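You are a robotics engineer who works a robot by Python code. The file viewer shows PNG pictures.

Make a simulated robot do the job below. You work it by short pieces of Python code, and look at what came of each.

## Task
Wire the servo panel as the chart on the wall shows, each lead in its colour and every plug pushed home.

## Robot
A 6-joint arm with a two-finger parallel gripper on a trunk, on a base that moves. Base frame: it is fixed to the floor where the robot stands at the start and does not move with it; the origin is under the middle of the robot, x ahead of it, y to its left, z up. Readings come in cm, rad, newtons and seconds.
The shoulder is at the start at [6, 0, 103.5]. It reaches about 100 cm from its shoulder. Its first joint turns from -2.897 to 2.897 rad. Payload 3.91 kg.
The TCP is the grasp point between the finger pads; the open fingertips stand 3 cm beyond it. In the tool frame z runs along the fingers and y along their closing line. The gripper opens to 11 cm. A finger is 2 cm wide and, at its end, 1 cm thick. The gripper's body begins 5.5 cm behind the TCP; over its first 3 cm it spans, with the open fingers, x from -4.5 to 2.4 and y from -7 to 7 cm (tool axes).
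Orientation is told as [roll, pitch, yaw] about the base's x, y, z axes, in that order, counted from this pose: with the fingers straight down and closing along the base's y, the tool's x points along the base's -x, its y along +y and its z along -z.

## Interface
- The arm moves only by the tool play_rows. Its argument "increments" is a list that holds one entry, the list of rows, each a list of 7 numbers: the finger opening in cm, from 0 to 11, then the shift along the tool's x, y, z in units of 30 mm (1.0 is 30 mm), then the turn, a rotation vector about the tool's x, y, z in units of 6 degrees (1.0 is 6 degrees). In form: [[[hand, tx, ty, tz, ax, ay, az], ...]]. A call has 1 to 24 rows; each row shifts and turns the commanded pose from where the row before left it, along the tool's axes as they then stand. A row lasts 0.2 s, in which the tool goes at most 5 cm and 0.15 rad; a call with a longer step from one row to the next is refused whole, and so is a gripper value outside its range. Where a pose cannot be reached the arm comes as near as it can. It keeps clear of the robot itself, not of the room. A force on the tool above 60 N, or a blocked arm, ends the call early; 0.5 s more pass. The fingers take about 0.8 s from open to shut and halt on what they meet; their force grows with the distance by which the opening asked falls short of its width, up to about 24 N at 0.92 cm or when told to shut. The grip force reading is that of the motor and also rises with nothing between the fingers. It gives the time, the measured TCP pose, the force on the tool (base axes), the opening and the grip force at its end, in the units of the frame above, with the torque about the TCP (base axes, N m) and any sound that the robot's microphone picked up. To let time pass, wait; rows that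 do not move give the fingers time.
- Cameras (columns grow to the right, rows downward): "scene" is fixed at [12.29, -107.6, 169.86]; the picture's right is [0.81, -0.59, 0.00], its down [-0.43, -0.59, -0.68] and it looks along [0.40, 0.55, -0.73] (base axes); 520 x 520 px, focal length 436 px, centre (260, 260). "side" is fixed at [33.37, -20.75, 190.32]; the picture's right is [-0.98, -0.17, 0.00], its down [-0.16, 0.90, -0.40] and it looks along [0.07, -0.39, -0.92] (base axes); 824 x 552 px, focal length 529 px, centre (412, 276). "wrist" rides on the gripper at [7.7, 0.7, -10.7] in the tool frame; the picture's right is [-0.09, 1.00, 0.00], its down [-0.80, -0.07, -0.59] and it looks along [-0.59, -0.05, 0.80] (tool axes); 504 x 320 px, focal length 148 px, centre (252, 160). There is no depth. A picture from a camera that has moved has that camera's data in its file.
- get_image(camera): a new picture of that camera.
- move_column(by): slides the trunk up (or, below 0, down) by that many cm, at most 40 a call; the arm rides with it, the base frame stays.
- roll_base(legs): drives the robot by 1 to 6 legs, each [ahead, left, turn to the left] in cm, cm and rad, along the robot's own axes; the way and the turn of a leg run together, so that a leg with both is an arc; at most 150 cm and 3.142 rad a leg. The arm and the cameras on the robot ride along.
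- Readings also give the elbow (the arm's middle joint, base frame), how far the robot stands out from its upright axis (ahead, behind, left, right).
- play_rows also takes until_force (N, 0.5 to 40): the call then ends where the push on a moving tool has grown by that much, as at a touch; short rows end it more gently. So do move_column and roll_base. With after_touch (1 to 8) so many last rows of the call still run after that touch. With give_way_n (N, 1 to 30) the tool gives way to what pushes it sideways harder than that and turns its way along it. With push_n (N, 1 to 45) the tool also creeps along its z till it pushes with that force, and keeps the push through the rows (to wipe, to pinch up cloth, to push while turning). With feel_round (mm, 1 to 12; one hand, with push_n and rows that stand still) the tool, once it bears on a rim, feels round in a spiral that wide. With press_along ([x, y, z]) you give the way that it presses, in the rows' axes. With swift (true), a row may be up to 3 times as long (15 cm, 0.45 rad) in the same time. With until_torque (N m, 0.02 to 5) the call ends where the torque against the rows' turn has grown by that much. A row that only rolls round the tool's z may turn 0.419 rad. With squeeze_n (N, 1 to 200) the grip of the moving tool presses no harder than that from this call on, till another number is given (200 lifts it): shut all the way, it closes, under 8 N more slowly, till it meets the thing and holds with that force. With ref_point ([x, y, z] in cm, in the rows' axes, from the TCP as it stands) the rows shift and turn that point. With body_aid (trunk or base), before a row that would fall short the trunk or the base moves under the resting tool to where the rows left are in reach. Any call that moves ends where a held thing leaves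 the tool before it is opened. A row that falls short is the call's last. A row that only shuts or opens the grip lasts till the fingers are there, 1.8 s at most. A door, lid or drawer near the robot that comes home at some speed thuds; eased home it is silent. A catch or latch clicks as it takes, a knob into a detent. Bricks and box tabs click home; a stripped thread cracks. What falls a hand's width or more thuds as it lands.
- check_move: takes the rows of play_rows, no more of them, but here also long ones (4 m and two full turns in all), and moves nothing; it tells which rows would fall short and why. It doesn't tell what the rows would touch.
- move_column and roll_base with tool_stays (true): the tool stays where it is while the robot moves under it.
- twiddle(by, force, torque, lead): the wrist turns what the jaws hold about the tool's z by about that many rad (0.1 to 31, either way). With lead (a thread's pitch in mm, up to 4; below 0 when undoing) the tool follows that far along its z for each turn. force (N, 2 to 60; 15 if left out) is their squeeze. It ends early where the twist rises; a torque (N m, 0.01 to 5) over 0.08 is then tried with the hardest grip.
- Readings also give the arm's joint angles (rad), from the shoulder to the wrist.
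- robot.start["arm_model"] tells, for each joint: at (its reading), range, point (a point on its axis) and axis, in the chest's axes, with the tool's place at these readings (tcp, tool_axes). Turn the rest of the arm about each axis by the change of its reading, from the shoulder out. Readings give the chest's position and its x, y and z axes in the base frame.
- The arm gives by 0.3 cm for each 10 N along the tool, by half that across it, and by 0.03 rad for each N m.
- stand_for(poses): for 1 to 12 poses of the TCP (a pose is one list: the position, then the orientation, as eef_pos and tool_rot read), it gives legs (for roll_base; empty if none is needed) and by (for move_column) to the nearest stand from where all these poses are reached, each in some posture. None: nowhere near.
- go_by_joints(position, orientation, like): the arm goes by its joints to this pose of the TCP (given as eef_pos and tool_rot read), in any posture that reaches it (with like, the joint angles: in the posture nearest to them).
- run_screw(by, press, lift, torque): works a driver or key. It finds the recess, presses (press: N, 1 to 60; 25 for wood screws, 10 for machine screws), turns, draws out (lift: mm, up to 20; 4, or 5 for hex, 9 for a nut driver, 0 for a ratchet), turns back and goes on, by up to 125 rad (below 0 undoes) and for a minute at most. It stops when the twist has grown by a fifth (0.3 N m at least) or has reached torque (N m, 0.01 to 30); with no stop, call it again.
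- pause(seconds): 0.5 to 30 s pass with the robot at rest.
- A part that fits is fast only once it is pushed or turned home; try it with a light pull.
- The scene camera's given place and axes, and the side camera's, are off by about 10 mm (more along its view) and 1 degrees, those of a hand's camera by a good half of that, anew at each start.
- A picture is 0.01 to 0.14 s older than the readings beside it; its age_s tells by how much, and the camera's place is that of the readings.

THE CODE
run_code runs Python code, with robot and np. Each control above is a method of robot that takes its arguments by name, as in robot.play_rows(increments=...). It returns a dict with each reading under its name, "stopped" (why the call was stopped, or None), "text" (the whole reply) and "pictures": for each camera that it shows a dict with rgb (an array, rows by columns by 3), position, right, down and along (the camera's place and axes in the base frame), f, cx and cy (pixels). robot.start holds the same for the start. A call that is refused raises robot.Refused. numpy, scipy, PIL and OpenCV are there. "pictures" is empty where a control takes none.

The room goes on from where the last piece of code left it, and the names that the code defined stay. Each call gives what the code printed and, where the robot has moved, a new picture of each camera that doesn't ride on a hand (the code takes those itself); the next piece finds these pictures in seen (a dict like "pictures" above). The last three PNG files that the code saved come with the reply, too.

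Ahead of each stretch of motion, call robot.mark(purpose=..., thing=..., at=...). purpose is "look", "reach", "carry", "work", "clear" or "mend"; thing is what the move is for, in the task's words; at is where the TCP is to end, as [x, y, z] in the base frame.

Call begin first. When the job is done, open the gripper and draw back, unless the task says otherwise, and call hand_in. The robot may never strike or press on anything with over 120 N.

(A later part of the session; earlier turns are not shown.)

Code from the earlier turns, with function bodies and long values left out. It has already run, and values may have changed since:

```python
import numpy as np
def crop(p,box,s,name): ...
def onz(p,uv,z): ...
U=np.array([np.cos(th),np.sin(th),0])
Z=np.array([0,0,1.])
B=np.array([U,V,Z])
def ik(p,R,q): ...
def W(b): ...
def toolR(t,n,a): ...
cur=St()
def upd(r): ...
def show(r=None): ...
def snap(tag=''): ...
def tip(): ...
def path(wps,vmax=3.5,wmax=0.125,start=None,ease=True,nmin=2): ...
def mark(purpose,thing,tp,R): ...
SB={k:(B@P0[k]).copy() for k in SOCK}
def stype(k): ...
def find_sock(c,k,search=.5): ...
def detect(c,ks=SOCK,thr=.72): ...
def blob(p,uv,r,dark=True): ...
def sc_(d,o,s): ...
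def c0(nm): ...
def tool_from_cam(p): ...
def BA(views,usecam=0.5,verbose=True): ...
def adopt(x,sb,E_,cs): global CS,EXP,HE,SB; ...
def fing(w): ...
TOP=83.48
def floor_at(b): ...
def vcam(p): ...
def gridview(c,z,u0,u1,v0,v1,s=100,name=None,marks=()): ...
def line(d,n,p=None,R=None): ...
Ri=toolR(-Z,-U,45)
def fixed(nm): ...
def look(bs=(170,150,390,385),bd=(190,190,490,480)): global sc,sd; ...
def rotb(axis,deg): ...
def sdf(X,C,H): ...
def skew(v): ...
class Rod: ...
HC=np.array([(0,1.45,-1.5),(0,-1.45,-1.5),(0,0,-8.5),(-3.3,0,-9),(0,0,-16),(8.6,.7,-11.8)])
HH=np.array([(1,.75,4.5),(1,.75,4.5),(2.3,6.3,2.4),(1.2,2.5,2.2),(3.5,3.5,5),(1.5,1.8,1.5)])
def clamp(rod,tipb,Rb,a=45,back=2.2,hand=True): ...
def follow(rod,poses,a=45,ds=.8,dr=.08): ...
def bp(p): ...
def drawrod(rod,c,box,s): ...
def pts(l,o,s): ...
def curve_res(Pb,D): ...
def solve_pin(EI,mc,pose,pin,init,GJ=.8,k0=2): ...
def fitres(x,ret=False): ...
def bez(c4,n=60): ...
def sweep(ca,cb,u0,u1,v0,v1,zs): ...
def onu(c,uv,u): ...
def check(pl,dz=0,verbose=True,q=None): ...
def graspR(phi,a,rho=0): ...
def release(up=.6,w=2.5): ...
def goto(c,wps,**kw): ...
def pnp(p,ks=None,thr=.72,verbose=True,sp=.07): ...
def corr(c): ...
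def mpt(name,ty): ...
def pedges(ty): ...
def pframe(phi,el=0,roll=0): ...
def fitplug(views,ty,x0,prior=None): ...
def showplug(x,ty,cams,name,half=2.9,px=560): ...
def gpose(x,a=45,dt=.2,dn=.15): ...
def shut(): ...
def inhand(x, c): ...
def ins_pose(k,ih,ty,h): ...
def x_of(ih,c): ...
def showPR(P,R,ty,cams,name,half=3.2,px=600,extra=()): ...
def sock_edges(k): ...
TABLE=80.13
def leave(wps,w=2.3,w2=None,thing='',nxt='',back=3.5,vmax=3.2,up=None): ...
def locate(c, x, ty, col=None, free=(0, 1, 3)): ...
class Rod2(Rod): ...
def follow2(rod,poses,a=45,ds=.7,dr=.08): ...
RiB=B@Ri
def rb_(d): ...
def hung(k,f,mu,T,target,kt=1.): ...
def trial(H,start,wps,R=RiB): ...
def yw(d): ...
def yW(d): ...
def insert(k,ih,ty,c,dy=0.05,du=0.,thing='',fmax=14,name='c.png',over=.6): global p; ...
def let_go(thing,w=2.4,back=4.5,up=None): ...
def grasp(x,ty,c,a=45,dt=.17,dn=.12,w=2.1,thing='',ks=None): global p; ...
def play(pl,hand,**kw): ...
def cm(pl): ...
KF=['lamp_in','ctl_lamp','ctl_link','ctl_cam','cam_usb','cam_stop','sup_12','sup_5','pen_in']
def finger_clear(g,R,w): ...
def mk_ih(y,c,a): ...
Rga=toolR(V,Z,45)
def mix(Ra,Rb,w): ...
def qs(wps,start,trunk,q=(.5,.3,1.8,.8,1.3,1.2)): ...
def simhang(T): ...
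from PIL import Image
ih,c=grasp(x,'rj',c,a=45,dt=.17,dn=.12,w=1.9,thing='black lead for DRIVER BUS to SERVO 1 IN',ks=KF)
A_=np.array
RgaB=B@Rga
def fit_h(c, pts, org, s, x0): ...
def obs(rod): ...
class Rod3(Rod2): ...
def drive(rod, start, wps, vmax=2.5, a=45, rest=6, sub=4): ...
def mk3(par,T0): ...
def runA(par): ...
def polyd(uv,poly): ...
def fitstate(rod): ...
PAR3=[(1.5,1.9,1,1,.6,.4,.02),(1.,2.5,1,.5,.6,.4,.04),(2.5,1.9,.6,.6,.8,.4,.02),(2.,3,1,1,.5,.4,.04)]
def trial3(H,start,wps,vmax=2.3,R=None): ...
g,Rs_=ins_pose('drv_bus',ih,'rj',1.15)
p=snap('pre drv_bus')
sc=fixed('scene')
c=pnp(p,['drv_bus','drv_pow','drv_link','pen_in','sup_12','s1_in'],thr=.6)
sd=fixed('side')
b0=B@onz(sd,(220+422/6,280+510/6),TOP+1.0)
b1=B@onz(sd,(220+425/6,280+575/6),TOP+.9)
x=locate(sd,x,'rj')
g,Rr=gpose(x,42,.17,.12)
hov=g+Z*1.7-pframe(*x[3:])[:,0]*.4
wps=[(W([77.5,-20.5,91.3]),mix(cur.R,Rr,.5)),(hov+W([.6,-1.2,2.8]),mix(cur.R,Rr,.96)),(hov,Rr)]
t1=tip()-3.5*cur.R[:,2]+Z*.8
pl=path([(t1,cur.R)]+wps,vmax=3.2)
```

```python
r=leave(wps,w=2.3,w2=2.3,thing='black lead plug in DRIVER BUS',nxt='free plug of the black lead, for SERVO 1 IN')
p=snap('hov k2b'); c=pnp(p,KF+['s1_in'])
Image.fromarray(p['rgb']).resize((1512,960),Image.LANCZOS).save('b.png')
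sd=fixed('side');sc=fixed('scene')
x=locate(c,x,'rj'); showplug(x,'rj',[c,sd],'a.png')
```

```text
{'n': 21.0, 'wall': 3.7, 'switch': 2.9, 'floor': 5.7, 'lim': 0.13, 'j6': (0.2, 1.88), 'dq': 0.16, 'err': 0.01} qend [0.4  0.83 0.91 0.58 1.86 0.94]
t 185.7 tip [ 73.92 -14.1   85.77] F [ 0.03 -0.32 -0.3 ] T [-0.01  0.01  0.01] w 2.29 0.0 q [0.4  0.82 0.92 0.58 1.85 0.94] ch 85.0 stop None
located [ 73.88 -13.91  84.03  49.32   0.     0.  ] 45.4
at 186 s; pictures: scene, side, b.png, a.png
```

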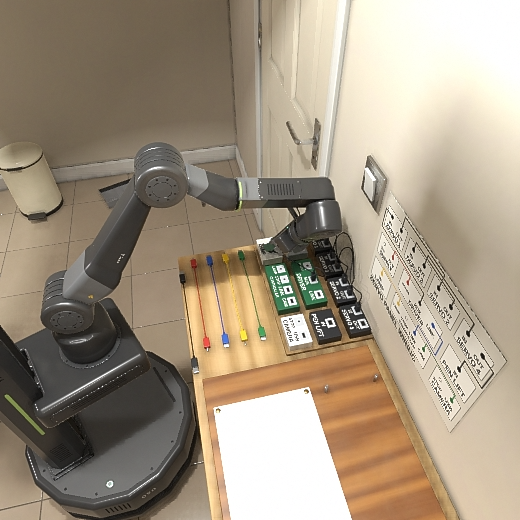

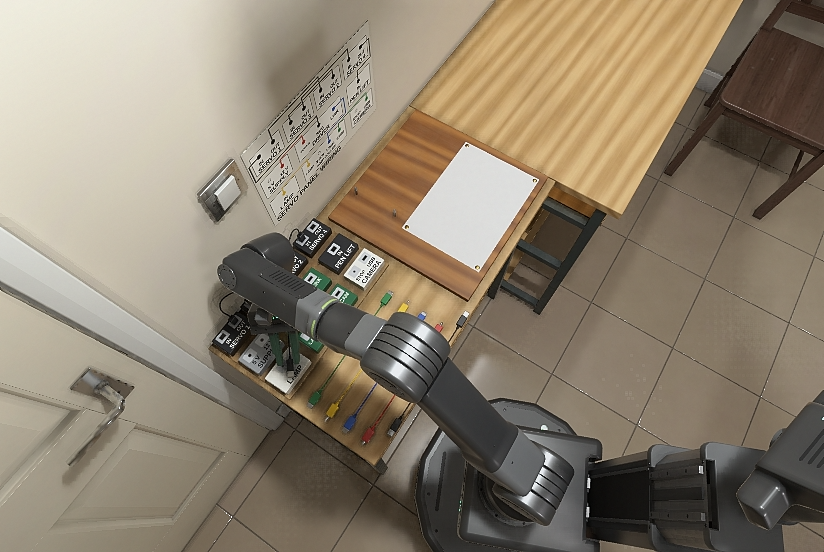

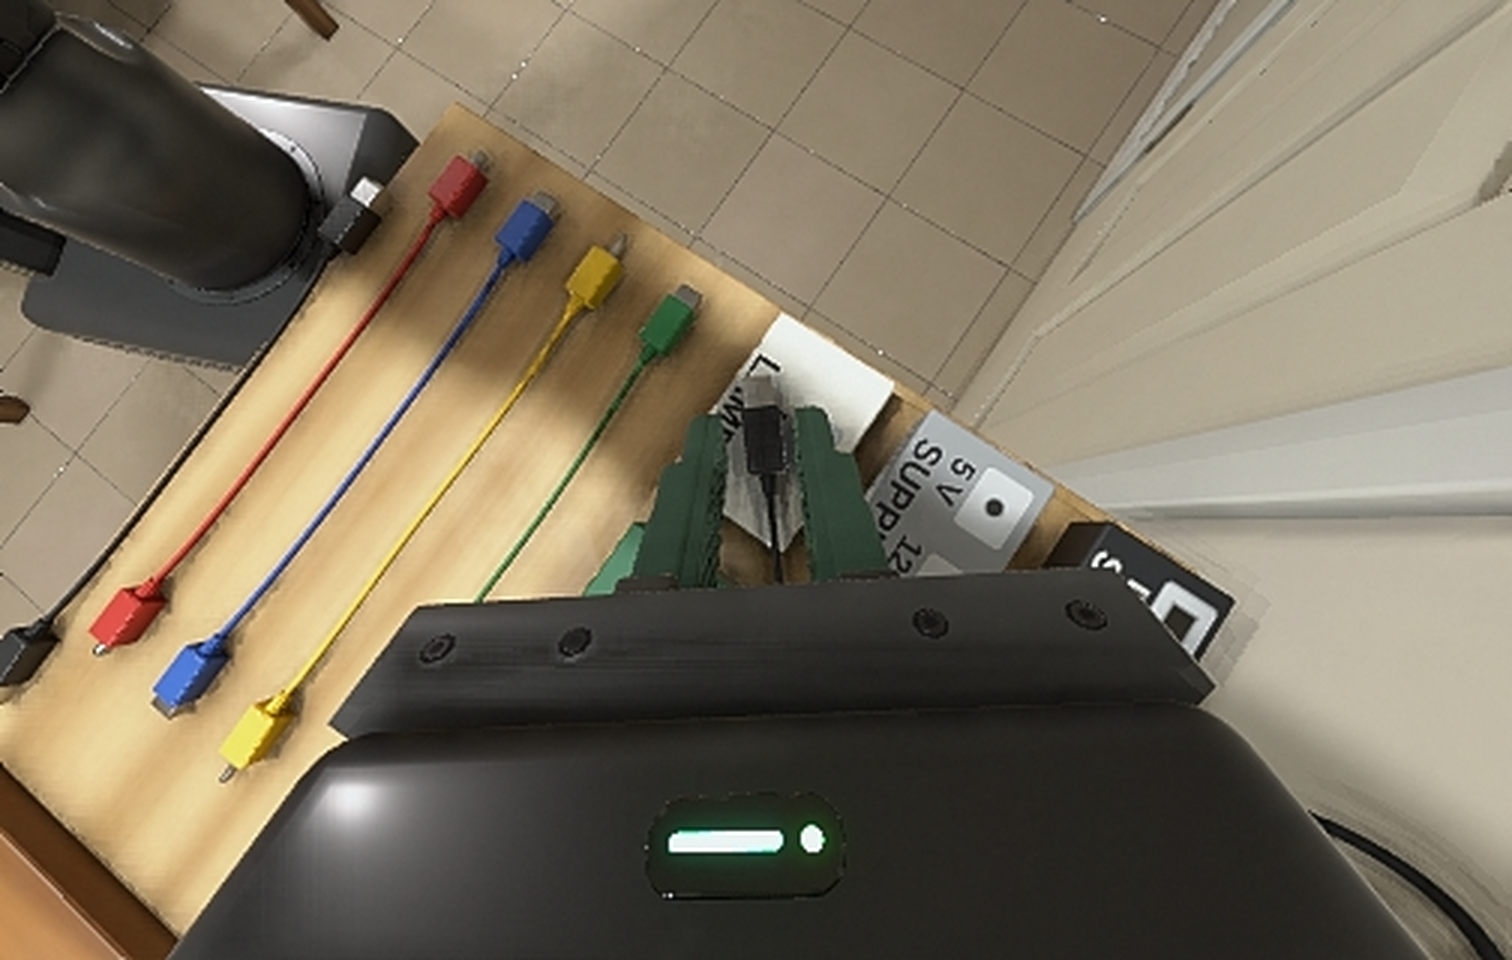

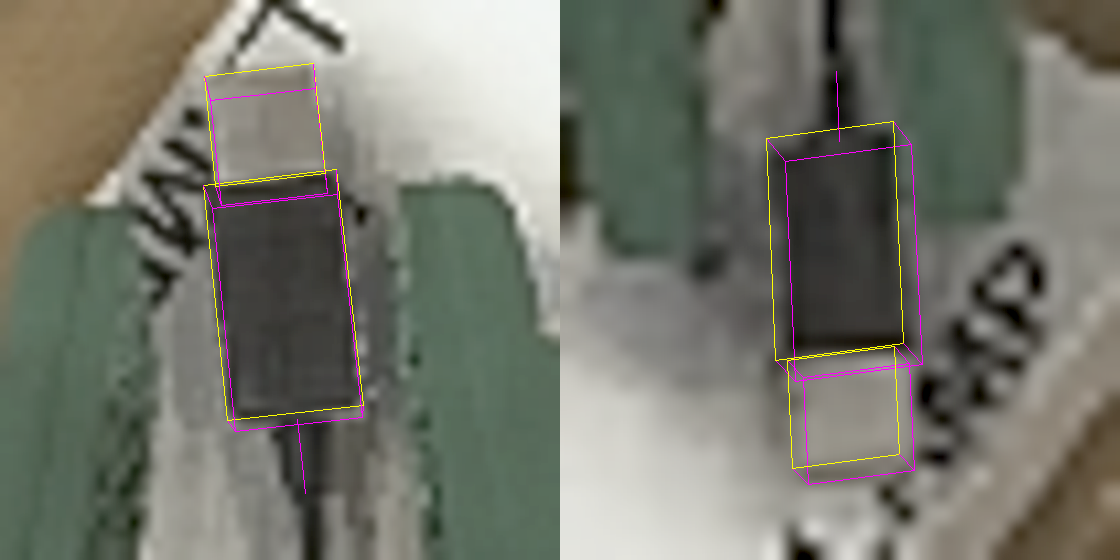

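```python
x[2]=TOP+.52;x[3]=50.2
ih,c=grasp(x,'rj',c,a=42,dt=.17,dn=.14,w=2.3,thing='free plug of the black lead, for SERVO 1 IN',ks=KF+['s1_in'])
showPR(*x_of(ih,c),'rj',[c],'c.png')
g,Rs_=ins_pose('s1_in',ih,'rj',1.15);print(B@g)
wps=[(tip()+W([.6,-.6,2.6]),cur.R),(W([80,-14.5,91.5]),mix(cur.R,Rs_,.5)),(W([86.5,-12,90.5]),mix(cur.R,Rs_,.95)),(g,Rs_)]
pl=path(wps,vmax=2.6);check(pl);print(cm(pl));qs(wps,(tip(),cur.R),cur.ch[2],q=cur.q)
print([np.round(np.linalg.norm(B@(t+3*R[:,2]-3.8*R@ih[1][:,0])-(SB['drv_bus']+[0,0,4.9])),1) for t,R in pl])
```

```text
{'n': 3.0, 'wall': 3.5, 'switch': 3.9, 'floor': 4.0, 'lim': 0.15, 'j6': (1.83, 1.85), 'dq': 0.01, 'err': 0.0} qend [0.39 0.84 0.93 0.57 1.83 0.91]
t 187.9 tip [ 73.82 -13.86  84.26] F [-0.35  0.07  1.1 ] T [ 0.01  0.   -0.04] w 1.4 23.9 q [0.39 0.84 0.93 0.57 1.84 0.91] ch 85.0 stop None
in hand t,n -0.12268712439450664 -0.2192611323462929
[ 89.78 -11.09  86.95]
{'n': 18.0, 'wall': 3.3, 'switch': 2.7, 'floor': 5.3, 'lim': 0.12, 'j6': (0.26, 1.89), 'dq': 0.17, 'err': 0.01} qend [ 0.13  0.64  1.52 -0.9   0.26  1.07]
every row is in reach
trunk 85.03 J2min 0.51 J4max 1.52 J6 0.26 1.88 dq 0.18 end [ 0.13  0.64  1.52 -0.9   0.26  1.07]
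[np.float64(11.8), np.float64(11.0), np.float64(10.7), np.float64(10.6), np.float64(10.8), np.float64(11.1), np.float64(11.5), np.float64(11.8), np.float64(12.2), np.float64(12.7), np.float64(13.3), np.float64(13.9), np.float64(14.7), np.float64(15.4), np.float64(16.2), np.float64(16.7), np.float64(17.1), np.float64(17.5)]
at 188 s; pictures: scene, side, c.png
```

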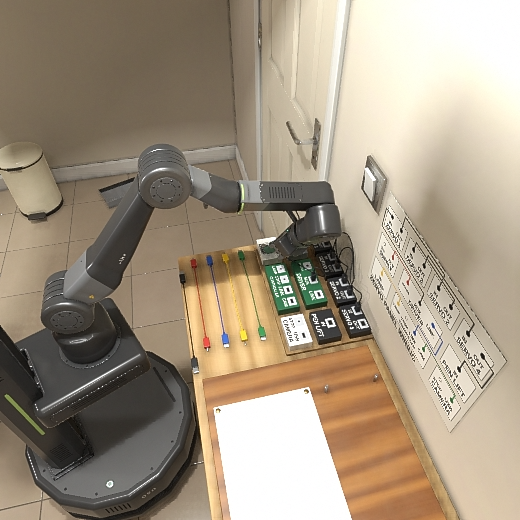

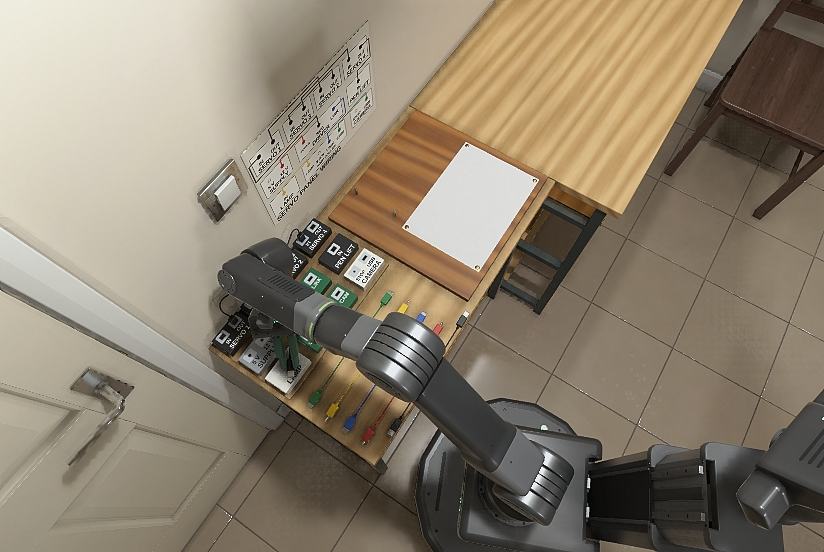

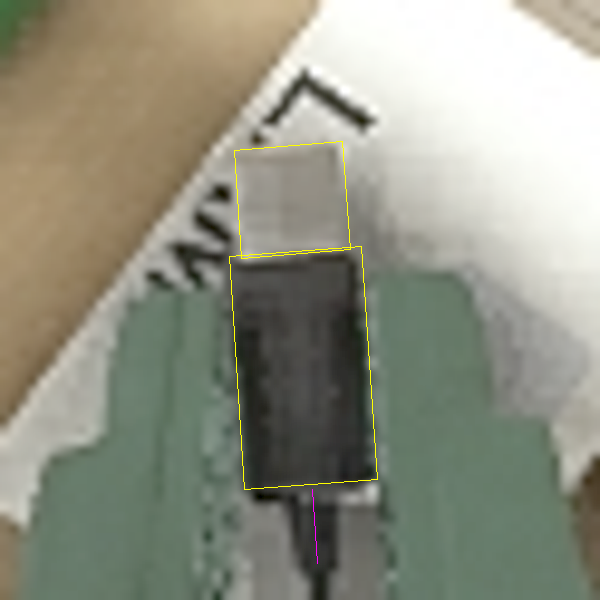

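```python
mark('carry','black lead plug to SERVO 1 IN',g,Rs_);r=play(pl,0);show()
p=snap('pre s1_in');c=pnp(p,['s1_in','sup_5','sup_12','drv_pow','drv_link'],thr=.6)
showPR(*x_of(ih,c),'rj',[c],'c.png',extra=sock_edges('s1_in'))
sc=fixed('scene'); sd=fixed('side');crop(sd,(200,260,360,400),6,'b.png');Image.fromarray(p['rgb']).resize((1512,960),Image.LANCZOS).save('a.png')
```

```text
t 192.7 tip [ 89.8  -11.07  87.09] F [ 0.24 -0.55 -0.2 ] T [ 0.01 -0.04  0.01] w 1.4 24.6 q [ 0.13  0.64  1.52 -0.89  0.27  1.06] ch 85.0 stop None
pnp {'sup_5': 0.11, 'sup_12': 0.09} corr [-0.01  0.04 -0.03] tip [ 89.83 -11.03  87.1 ]
at 193 s; pictures: scene, side, c.png, b.png, a.png
```

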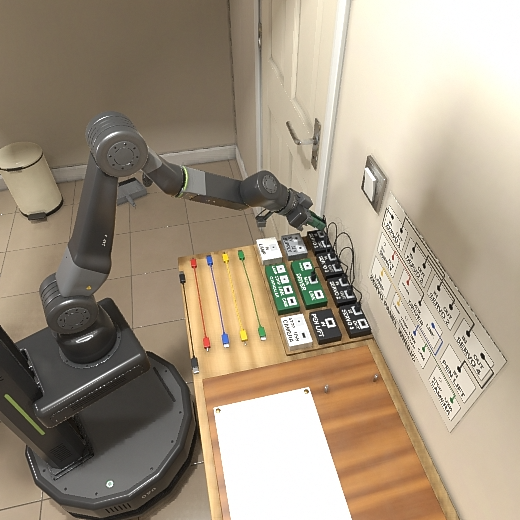

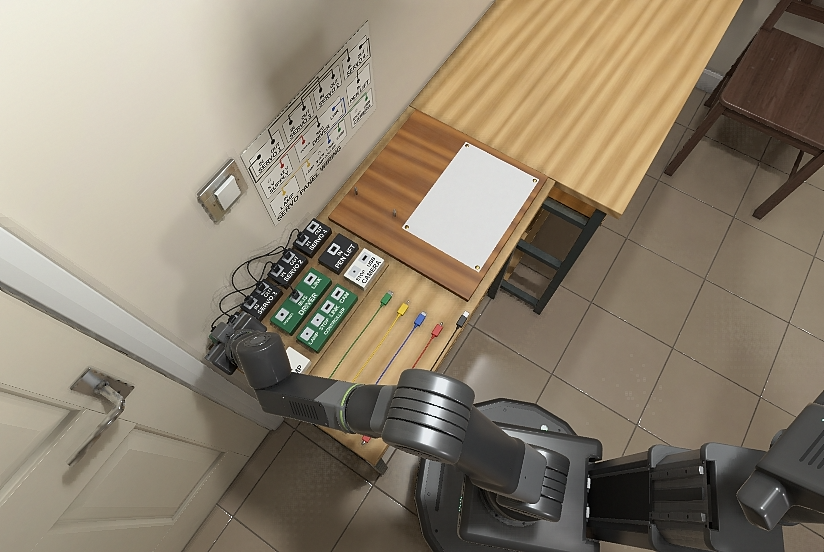

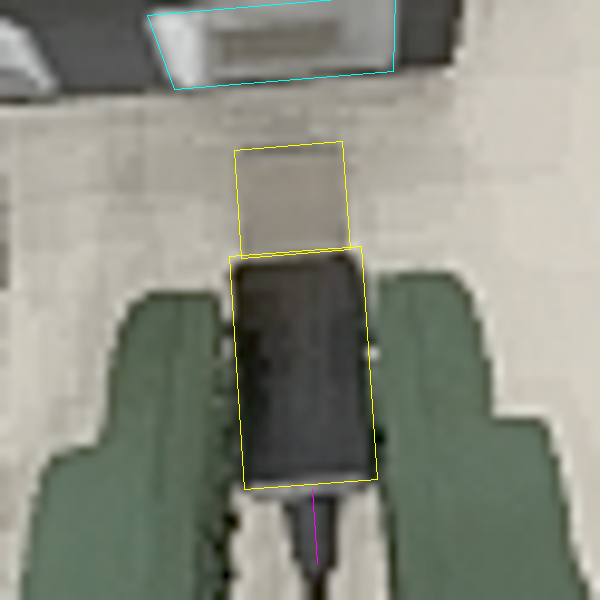

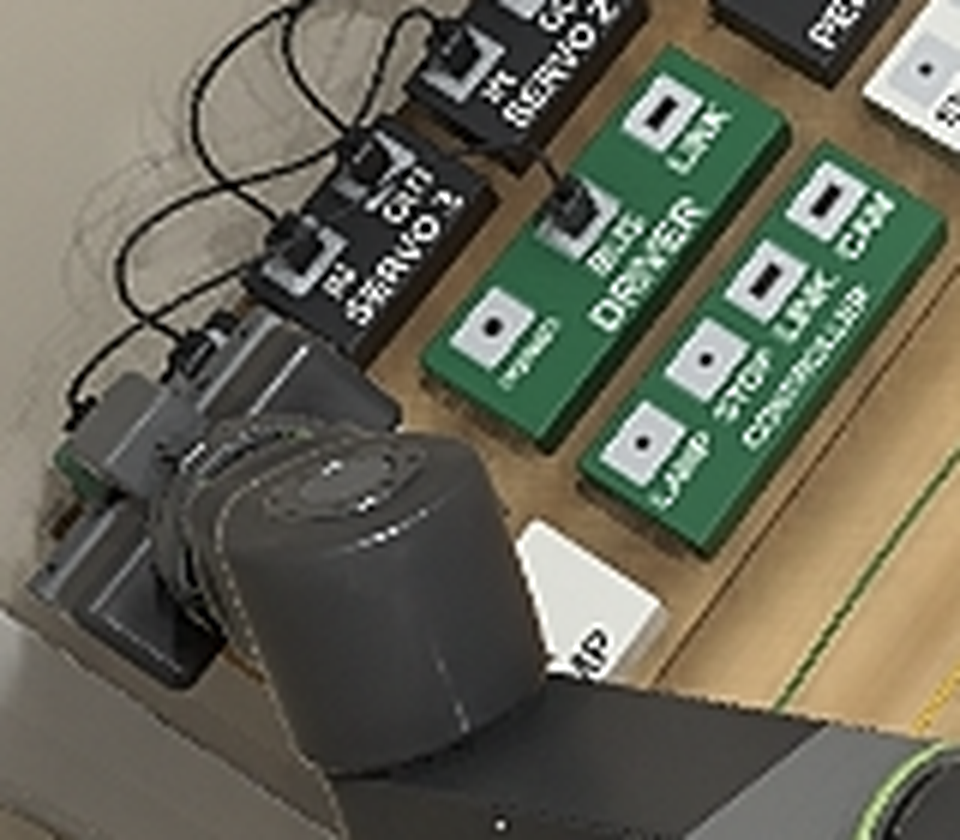

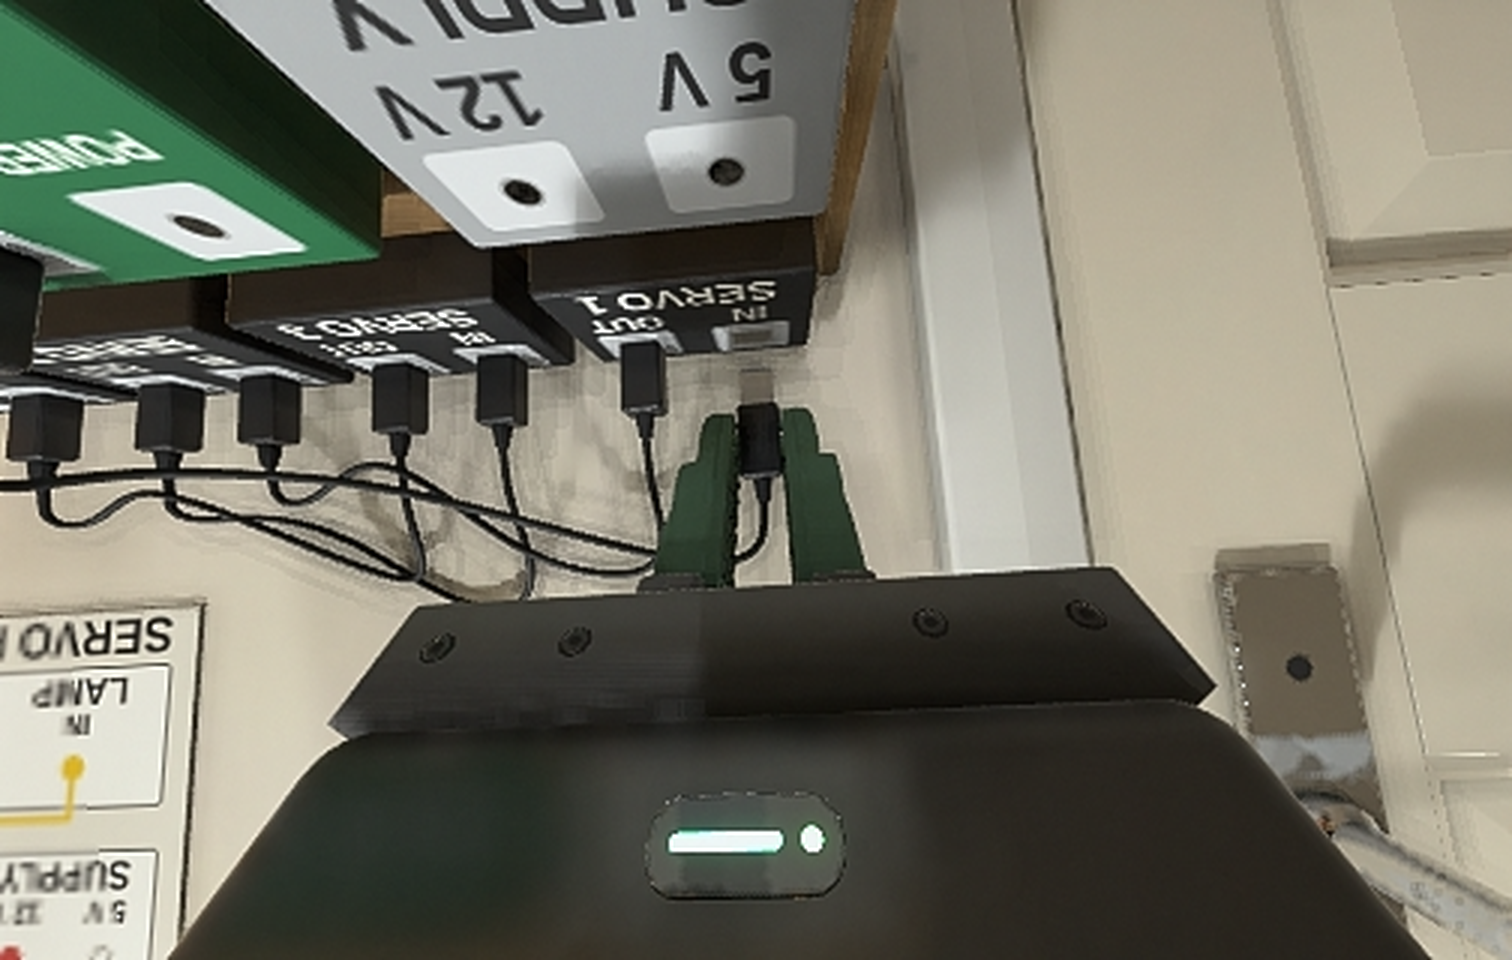

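```python
r=insert('s1_in',ih,'rj',c,thing='black lead plug into SERVO 1 IN',over=.55,fmax=15)
```

```text
offset [-0.05 -0.07 -1.29]
t 195.8 tip [ 89.75 -11.02  84.51] F [-2.73  1.55 10.4 ] T [ 0.03 -0.11  0.06] w 1.4 24.1 q [ 0.17  0.67  1.57 -1.25  0.18  1.4 ] ch 85.0 stop None
depth 1.29 of 1.2 heard snap
at 196 s; pictures: scene, side, c.png
```

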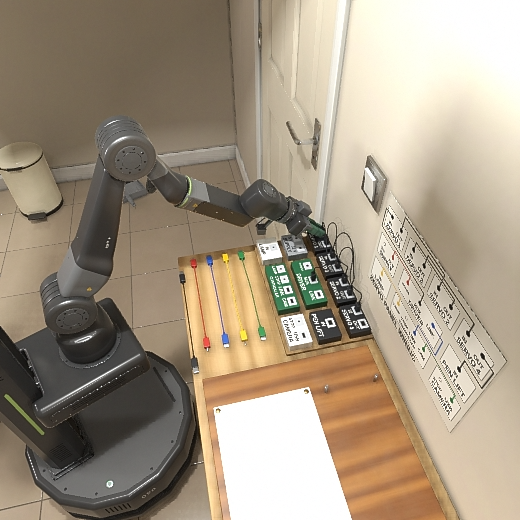

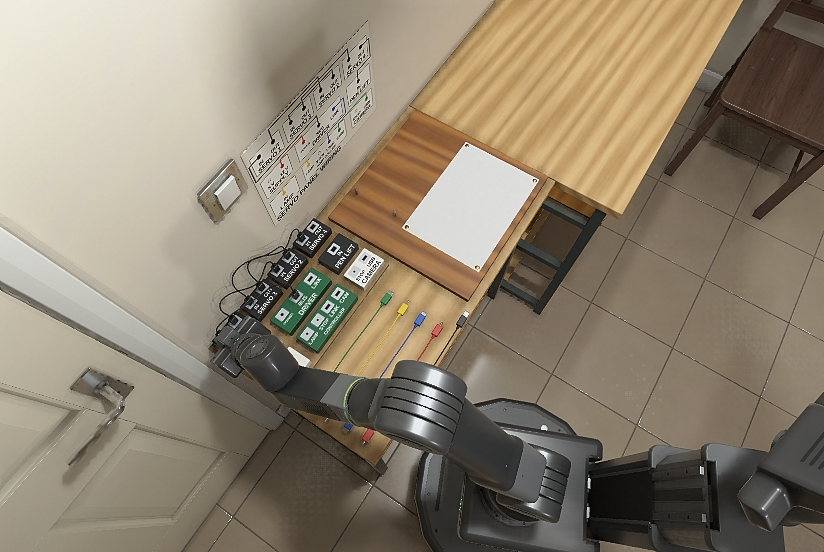

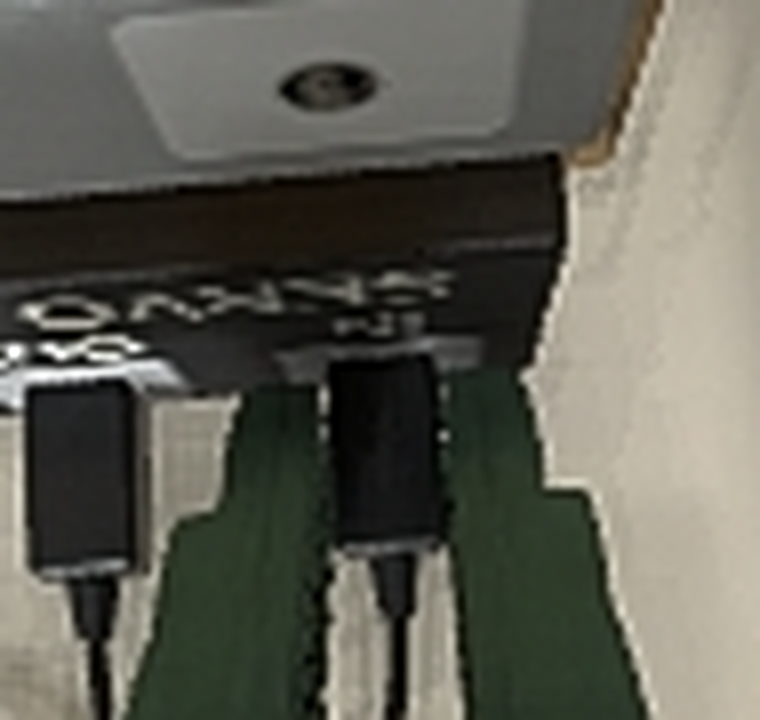

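```python
print(HC,HH)
x=np.array([49.4,-16.1,TABLE+.5,90,0,0.])
g,Rr=gpose(x,45,.17,.12); hov=g+Z*1.7-pframe(*x[3:])[:,0]*.4
wps=[(W([70,-13.5,91.5]),mix(cur.R,Rr,.55)),(hov+W([2,-1.5,3.5]),Rr),(hov,Rr)]
t1=tip()-3.5*cur.R[:,2]+Z*.8
for tr in (85,80,76):
    q1=qs([(t1,cur.R)]+wps+[(g,Rr)],(tip(),cur.R),tr,q=cur.q)
    for f_,z_ in ((.0,89),(.15,89),(.25,88)):
        print('   ',f_,z_,end=' ');q2=qs([(W([49.5,-16.8,83.8]),Rga),(W([49.8,-23,z_]),mix(Rga,Ri,f_))],(g,Rr),tr,q=q1)
pl=path([(t1,cur.R)]+wps,vmax=3.2);check(pl);print(cm(pl))
```

```text
[[  0.     1.45  -1.5 ]
 [  0.    -1.45  -1.5 ]
 [  0.     0.    -8.5 ]
 [ -3.3    0.    -9.  ]
 [  0.     0.   -16.  ]
 [  8.6    0.7  -11.8 ]] [[1.   0.75 4.5 ]
 [1.   0.75 4.5 ]
 [2.3  6.3  2.4 ]
 [1.2  2.5  2.2 ]
 [3.5  3.5  5.  ]
 [1.5  1.8  1.5 ]]
trunk 85 J2min 0.22 J4max 1.95 J6 0.21 1.39 dq 0.34 end [0.64 0.3  1.95 0.81 1.25 0.92]
    0.0 89 trunk 85 J2min 0.20 J4max 1.93 J6 1.29 1.56 dq 0.09 end [0.83 0.21 1.77 0.7  1.56 1.  ]
    0.15 89 trunk 85 J2min 0.12 J4max 1.93 J6 1.29 1.45 dq 0.08 end [0.73 0.12 1.79 0.58 1.45 0.86]
    0.25 88 trunk 85 J2min 0.07 J4max 1.93 J6 1.29 1.36 dq 0.06 end [0.66 0.07 1.84 0.51 1.33 0.77]
trunk 80 J2min 0.14 J4max 1.89 J6 0.34 1.51 dq 0.18 end [0.63 0.19 1.89 0.78 1.37 1.06]
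    0.0 89 trunk 80 J2min 0.12 J4max 1.87 J6 1.41 1.68 dq 0.09 end [0.83 0.13 1.68 0.71 1.68 1.1 ]
    0.15 89 trunk 80 J2min 0.06 J4max 1.87 J6 1.41 1.58 dq 0.07 end [0.73 0.06 1.7  0.58 1.58 0.95]
    0.25 88 trunk 80 J2min 0.01 J4max 1.87 J6 1.41 1.49 dq 0.07 end [0.66 0.01 1.74 0.49 1.47 0.85]
trunk 76 J2min 0.08 J4max 1.83 J6 0.45 1.60 dq 0.12 end [0.63 0.11 1.83 0.77 1.46 1.15]
    0.0 89 trunk 76 J2min 0.06 J4max 1.80 J6 1.50 1.77 dq 0.09 end [0.83 0.09 1.61 0.72 1.77 1.17]
    0.15 89 trunk 76 J2min 0.02 J4max 1.80 J6 1.50 1.68 dq 0.07 end [0.73 0.02 1.61 0.58 1.68 1.01]
    0.25 88 trunk 76 J2min -0.03 J4max 1.80 J6 1.51 1.59 dq 0.07 end [ 0.66 -0.03  1.66  0.49  1.57  0.9 ]
{'n': 22.0, 'wall': 7.0, 'switch': 17.4, 'floor': 4.4, 'lim': 0.61, 'j6': (0.21, 1.39), 'dq': 0.36, 'err': 0.0} qend [0.65 0.26 1.93 0.79 1.29 0.96]
every row is in reach
at 196 s; pictures: scene, side
```

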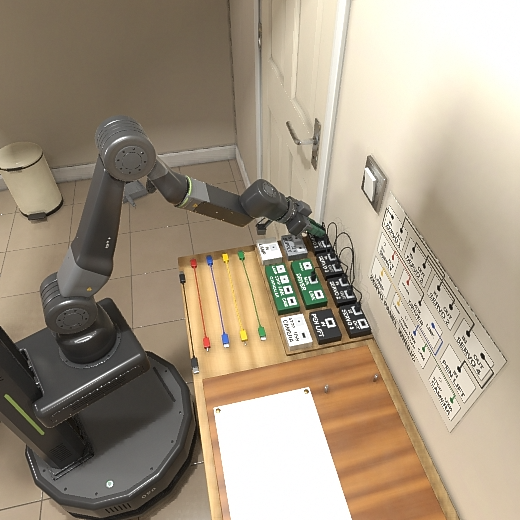

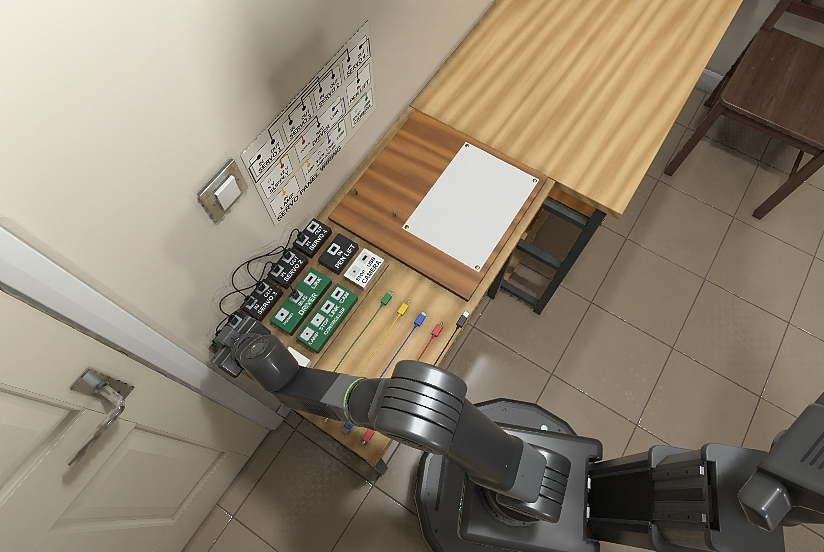

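```python
wps=[(W([80,-11.5,91]),mix(cur.R,Rr,.12)),(W([64,-14.5,91]),mix(cur.R,Rr,.66)),(hov+W([2,-1.5,3.5]),Rr),(hov,Rr)]
pl=path([(t1,cur.R)]+wps,vmax=3.4);i0=check(pl);print(cm(pl))
for zl,f_ in ((89.5,.2),(91,.2),(92,.15)):
    Rm=mix(Rga,Ri,f_)
    q2=qs([(W([49.5,-16.8,83.8]),Rga),(W([49.8,-23.5,zl]),Rm)],(g,Rr),85,q=i0['q']);tr=85+104.3-zl
    q3=qs([(W([60,-25,104.5]),mix(Rga,Ri,.6)),(W([71,-27,104.5]),Ri)],(W([49.8,-23.5,104.3]),Rm),tr,q=q2)
    q4=qs([(W([74.5,-30,102.3]),Ri),(W([82,-36.5,97.5]),Ri),(W([88.5,-41.8,91]),Ri),(W([89.8,-42.6,87]),Ri),(W([89.8,-42.6,84.6]),Ri)],(W([71,-27,104.5]),Ri),tr,q=q3);print()
```

```text
{'n': 22.0, 'wall': 7.0, 'switch': 17.3, 'floor': 4.4, 'lim': 0.61, 'j6': (0.21, 1.4), 'dq': 0.34, 'err': 0.01} qend [0.65 0.26 1.93 0.79 1.29 0.96]
every row is in reach
trunk 85 J2min 0.09 J4max 1.93 J6 1.29 1.43 dq 0.07 end [0.71 0.09 1.79 0.54 1.43 0.82]
trunk 99.80000000000001 J2min 0.08 J4max 1.88 J6 0.27 1.40 dq 0.11 end [ 0.38  0.21  1.88 -0.07  0.27  0.08]
trunk 99.80000000000001 J2min 0.24 J4max 1.85 J6 0.26 0.35 dq 0.16 end [ 0.72  0.93  1.24  0.81  0.3  -1.01]

trunk 85 J2min 0.07 J4max 1.93 J6 1.29 1.47 dq 0.07 end [0.71 0.07 1.76 0.54 1.47 0.84]
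trunk 98.30000000000001 J2min 0.06 J4max 1.86 J6 0.32 1.44 dq 0.11 end [ 0.38  0.18  1.86 -0.06  0.32  0.07]
trunk 98.30000000000001 J2min 0.21 J4max 1.83 J6 0.31 0.37 dq 0.14 end [ 0.71  0.91  1.24  0.75  0.32 -0.95]

trunk 85 J2min 0.08 J4max 1.93 J6 1.28 1.53 dq 0.06 end [0.74 0.08 1.73 0.58 1.53 0.9 ]
trunk 97.30000000000001 J2min 0.06 J4max 1.84 J6 0.35 1.51 dq 0.11 end [ 0.38  0.17  1.84 -0.05  0.35  0.07]
trunk 97.30000000000001 J2min 0.20 J4max 1.81 J6 0.32 0.38 dq 0.13 end [ 0.71  0.89  1.24  0.72  0.32 -0.91]
at 196 s; pictures: scene, side
```

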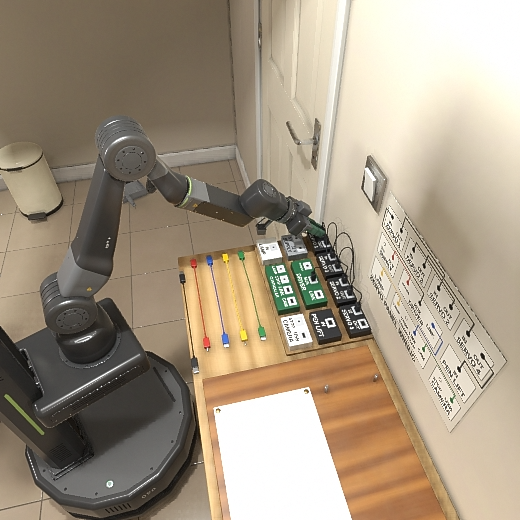

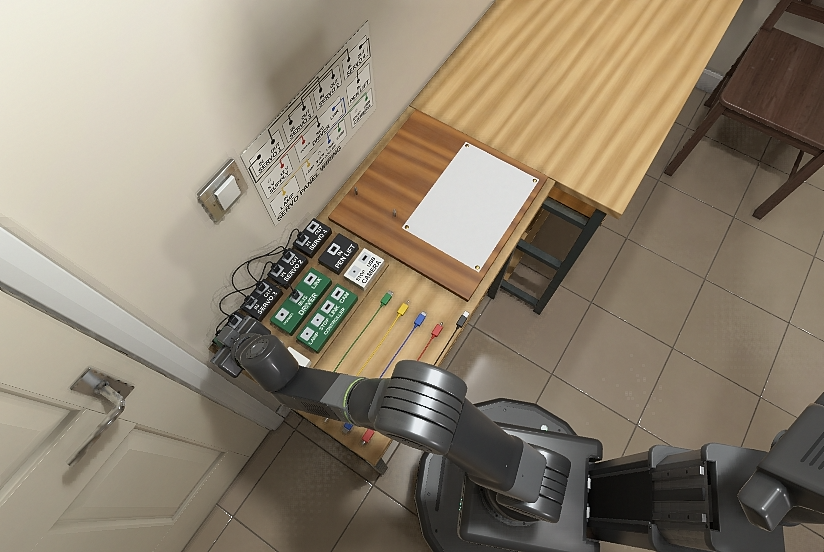

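```python
Rp1=toolR(-Z,-U,62)
wps=[(W([79,-11.5,90.5]),Rp1),(W([63,-14.5,90.5]),mix(Rp1,Rr,.62)),(hov+W([2,-1.5,3.5]),Rr),(hov,Rr)]
pl=path([(t1,cur.R)]+wps,vmax=3.4);i0=check(pl)
assert i0['dq']<.25
r=leave(wps,w=2.3,w2=2.0,thing='black lead plug in SERVO 1 IN',nxt='black lead for SERVO 4 OUT to PEN LIFT IN',vmax=3.4)
p=snap('hov k1a'); c=pnp(p,KF)
Image.fromarray(p['rgb']).resize((1512,960),Image.LANCZOS).save('b.png')
x=locate(c,x,'rj'); showplug(x,'rj',[c],'a.png')
```

```text
{'n': 23.0, 'wall': 7.0, 'switch': 17.0, 'floor': 4.5, 'lim': 0.61, 'j6': (0.21, 1.4), 'dq': 0.49, 'err': 0.01} qend [0.65 0.26 1.93 0.79 1.29 0.96]
Traceback (most recent call last):
  File "code119", line 4, in <module>
    assert i0['dq']<.25
           ^^^^^^^^^^^^
AssertionError
at 196 s; pictures: none, as the robot has not moved
```

```python
def qrows(pl,q=None,dz=0):
    q=cur.q.copy() if q is None else np.array(q)
    for a,Ra in pl:
        q,e=ik(cur.chR.T@(a-cur.ch-Z*dz),cur.chR.T@Ra,q);print((B@(a+3*Ra[:,2])).round(1),q.round(2))
qrows(pl[:12])
for alt in ([(W([79,-11.5,92]),yW(-8)),(W([66,-13,92]),mix(Ri,Rr,.45))],[(W([80,-11.5,93]),cur.R),(W([66,-13,93]),mix(Ri,Rr,.5))],[(W([78,-12,93.5]),mix(cur.R,Rr,.15)),(W([64,-14,92]),mix(Ri,Rr,.62))]):
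    check(path([(t1,cur.R)]+alt+[(hov+W([2,-1.5,3.5]),Rr),(hov,Rr)],vmax=3.4))
```

```text
[ 88.9 -11.   85.8] [ 0.15  0.64  1.58 -1.13  0.21  1.3 ]
[ 87.  -11.   87.7] [ 0.12  0.58  1.6  -0.99  0.25  1.17]
[ 84.3 -11.1  89.1] [ 0.08  0.52  1.52 -0.5   0.46  0.71]
[ 81.3 -11.3  90.1] [ 0.07  0.47  1.48 -0.32  0.65  0.54]
[ 78.8 -11.5  90.5] [ 0.07  0.45  1.44 -0.21  0.81  0.46]
[ 76.8 -11.7  90.5] [ 0.07  0.42  1.45 -0.15  0.87  0.51]
[ 75.  -12.   90.5] [ 0.09  0.4   1.45 -0.09  0.93  0.56]
[ 73.4 -12.2  90.5] [ 0.1   0.38  1.45 -0.02  0.99  0.61]
[ 71.8 -12.5  90.5] [0.12 0.37 1.45 0.04 1.05 0.66]
[ 70.4 -12.8  90.5] [0.15 0.36 1.45 0.11 1.1  0.71]
[ 68.9 -13.1  90.5] [0.18 0.34 1.45 0.17 1.15 0.76]
[ 67.5 -13.4  90.5] [0.21 0.33 1.46 0.24 1.19 0.8 ]
{'n': 23.0, 'wall': 7.0, 'switch': 17.5, 'floor': 4.4, 'lim': 0.61, 'j6': (0.21, 1.4), 'dq': 0.2, 'err': 0.0} qend [0.65 0.26 1.93 0.79 1.29 0.96]
{'n': 24.0, 'wall': 7.0, 'switch': 17.1, 'floor': 4.3, 'lim': 0.61, 'j6': (0.21, 1.4), 'dq': 0.2, 'err': 0.0} qend [0.65 0.26 1.93 0.79 1.29 0.96]
{'n': 22.0, 'wall': 7.0, 'switch': 16.8, 'floor': 4.4, 'lim': 0.61, 'j6': (0.21, 1.4), 'dq': 0.35, 'err': 0.0} qend [0.65 0.26 1.93 0.79 1.29 0.96]
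at 196 s; pictures: none, as the robot has not moved
```

```python
wps=[(W([79,-11.5,92]),yW(-8)),(W([66,-13,92]),mix(Ri,Rr,.45)),(hov+W([2,-1.5,3.5]),Rr),(hov,Rr)]
r=leave(wps,w=2.3,w2=2.0,thing='black lead plug in SERVO 1 IN',nxt='black lead for SERVO 4 OUT to PEN LIFT IN',vmax=3.4)
p=snap('hov k1a'); c=pnp(p,KF)
Image.fromarray(p['rgb']).resize((1512,960),Image.LANCZOS).save('b.png')
x=locate(c,x,'rj'); showplug(x,'rj',[c],'a.png')
```

```text
{'n': 26.0, 'wall': 6.1, 'switch': 17.2, 'floor': 3.6, 'lim': 0.61, 'j6': (0.2, 1.4), 'dq': 0.2, 'err': 0.0} qend [0.65 0.26 1.93 0.79 1.29 0.96]
t 203.0 tip [ 49.38 -16.26  82.58] F [-0.59 -0.14 -0.6 ] T [-0.04  0.02  0.03] w 1.99 0.1 q [0.65 0.25 1.93 0.79 1.29 0.97] ch 85.0 stop None
located [ 49.33 -16.09  80.63  89.23   0.     0.  ] 49.7
at 203 s; pictures: scene, side, b.png, a.png
```

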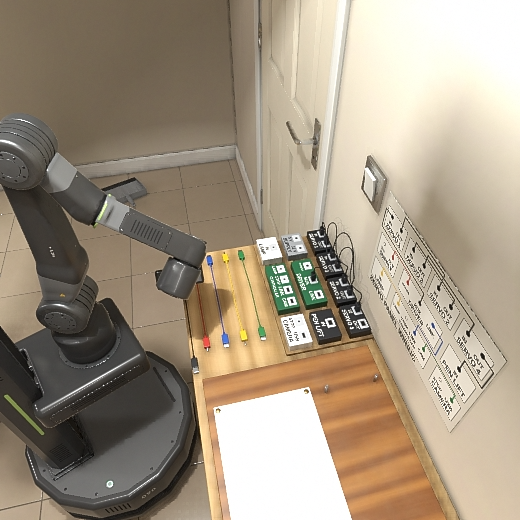

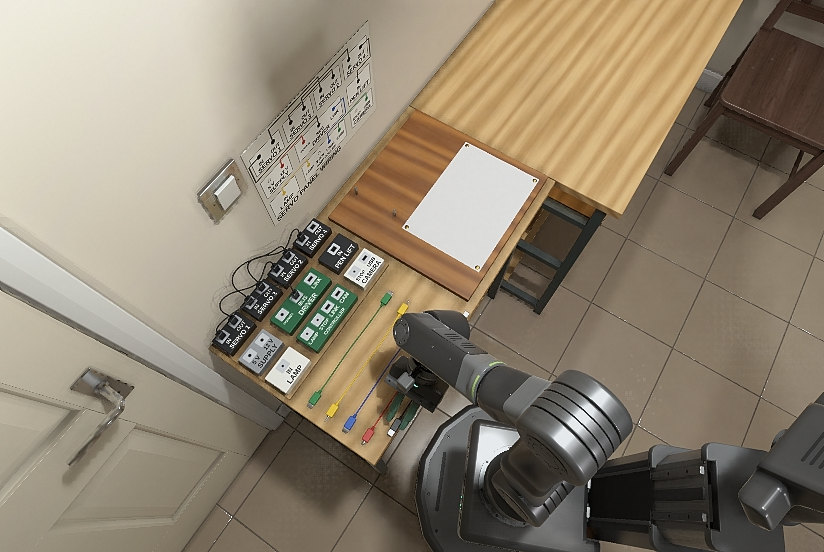

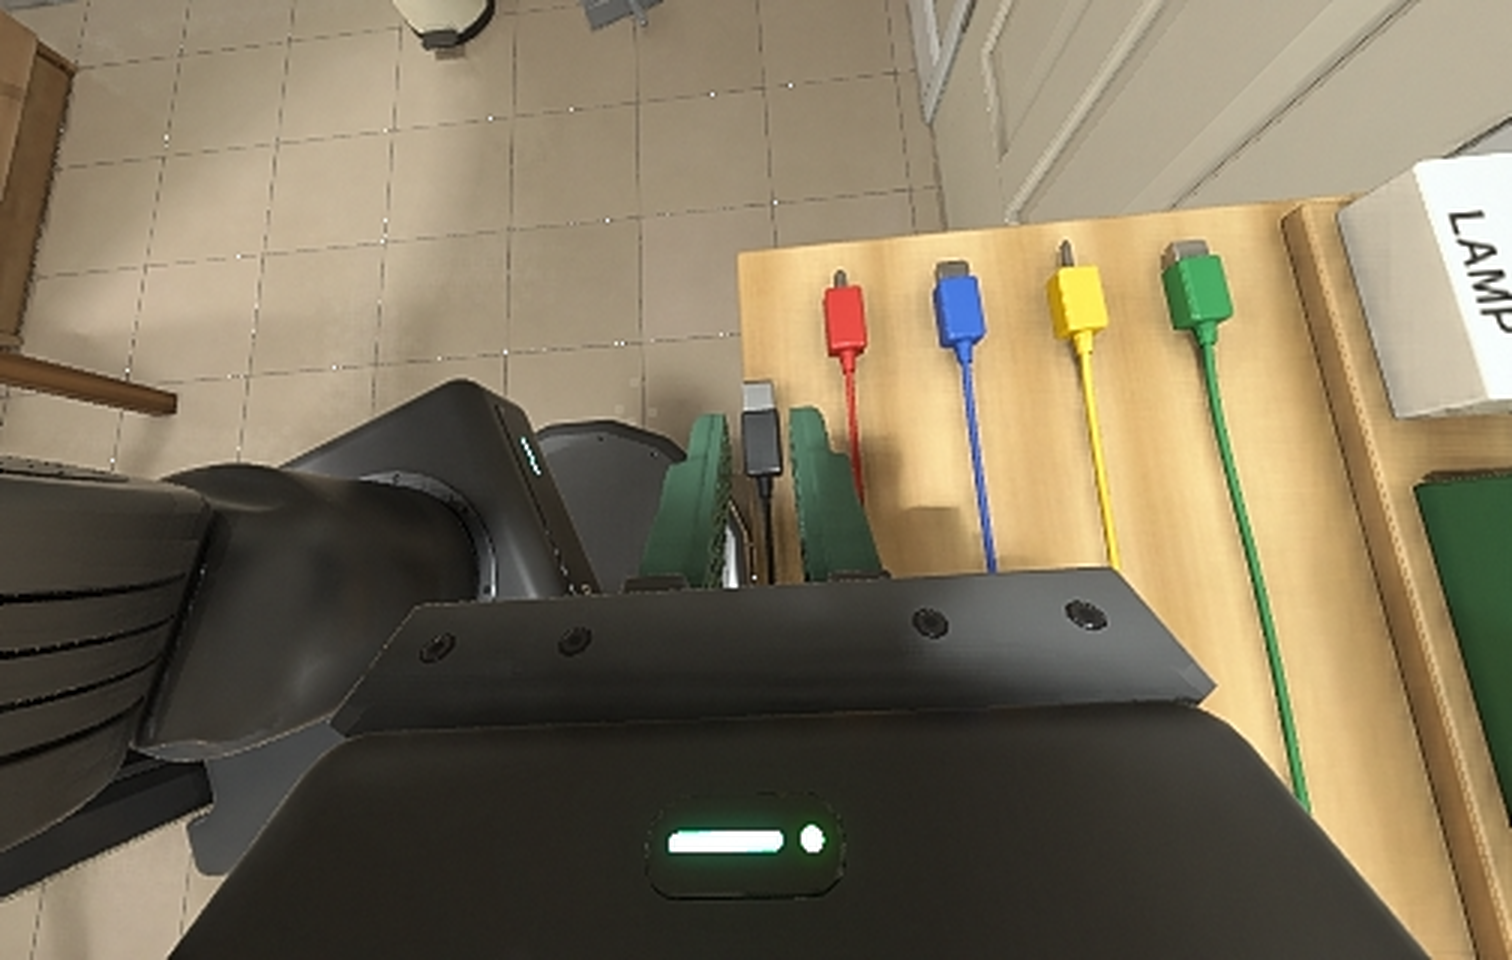

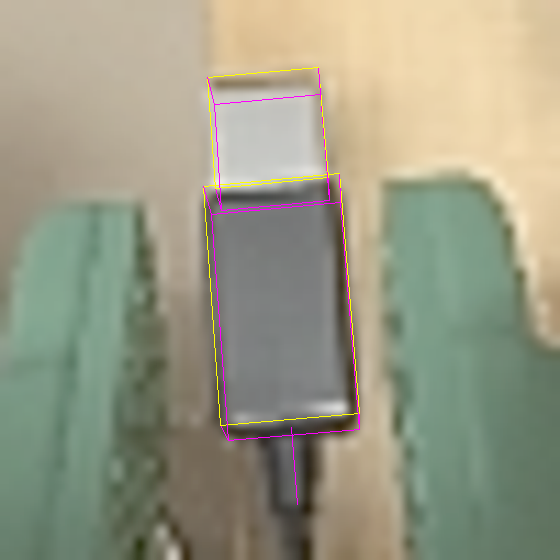

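```python
TH='black lead for SERVO 4 OUT to PEN LIFT IN'
x[1]-=.08
ih,c=grasp(x,'rj',c,a=45,dt=.17,dn=.12,w=2.0,thing=TH,ks=KF)
showPR(*x_of(ih,c),'rj',[c],'c.png')
Rm=mix(Rga,Ri,.2)
T=[(A_([49.4,-16.0,80.75]),RgaB),(A_([49.6,-16.8,83.8]),RgaB),(A_([50,-24,91]),B@Rm),(A_([50,-24,104.3]),B@Rm),(A_([60,-25,104.6]),B@mix(Rga,Ri,.6)),(A_([70.5,-26.5,104.6]),RiB)]
H3=[]
for par in PAR3+[(1.5,.7,1,1,.6,.4,.02)]:
    rod,o1,o2=runA(par);print(o1.round(1),o2.round(1));H3.append(rod)
```

```text
{'n': 3.0, 'wall': 33.4, 'switch': 32.4, 'floor': 3.5, 'lim': 0.71, 'j6': (1.25, 1.28), 'dq': 0.02, 'err': 0.01} qend [0.64 0.31 1.95 0.81 1.25 0.92]
t 205.1 tip [ 49.19 -16.    80.81] F [ 0.49 -0.12  0.2 ] T [-0.    0.03  0.02] w 1.4 24.4 q [0.65 0.3  1.95 0.81 1.26 0.91] ch 85.0 stop None
in hand t,n -0.11460988199060726 -0.12227185562029476
[ 49.6 -29.2  82.9  -5.9] [ 74.8 -27.2  86.9  60.9]
[ 49.7 -29.4  82.7 -12.1] [ 75.2 -27.   86.5  48.6]
[ 51.4 -31.   83.4  -0.9] [ 75.9 -27.9  87.7  67.3]
[ 52.4 -31.6  83.2  -0.4] [ 76.7 -26.6  87.3  65.9]
[ 50.9 -29.6  82.9  -1.1] [ 73.7 -27.4  86.6  55.5]
at 205 s; pictures: scene, side, c.png
```

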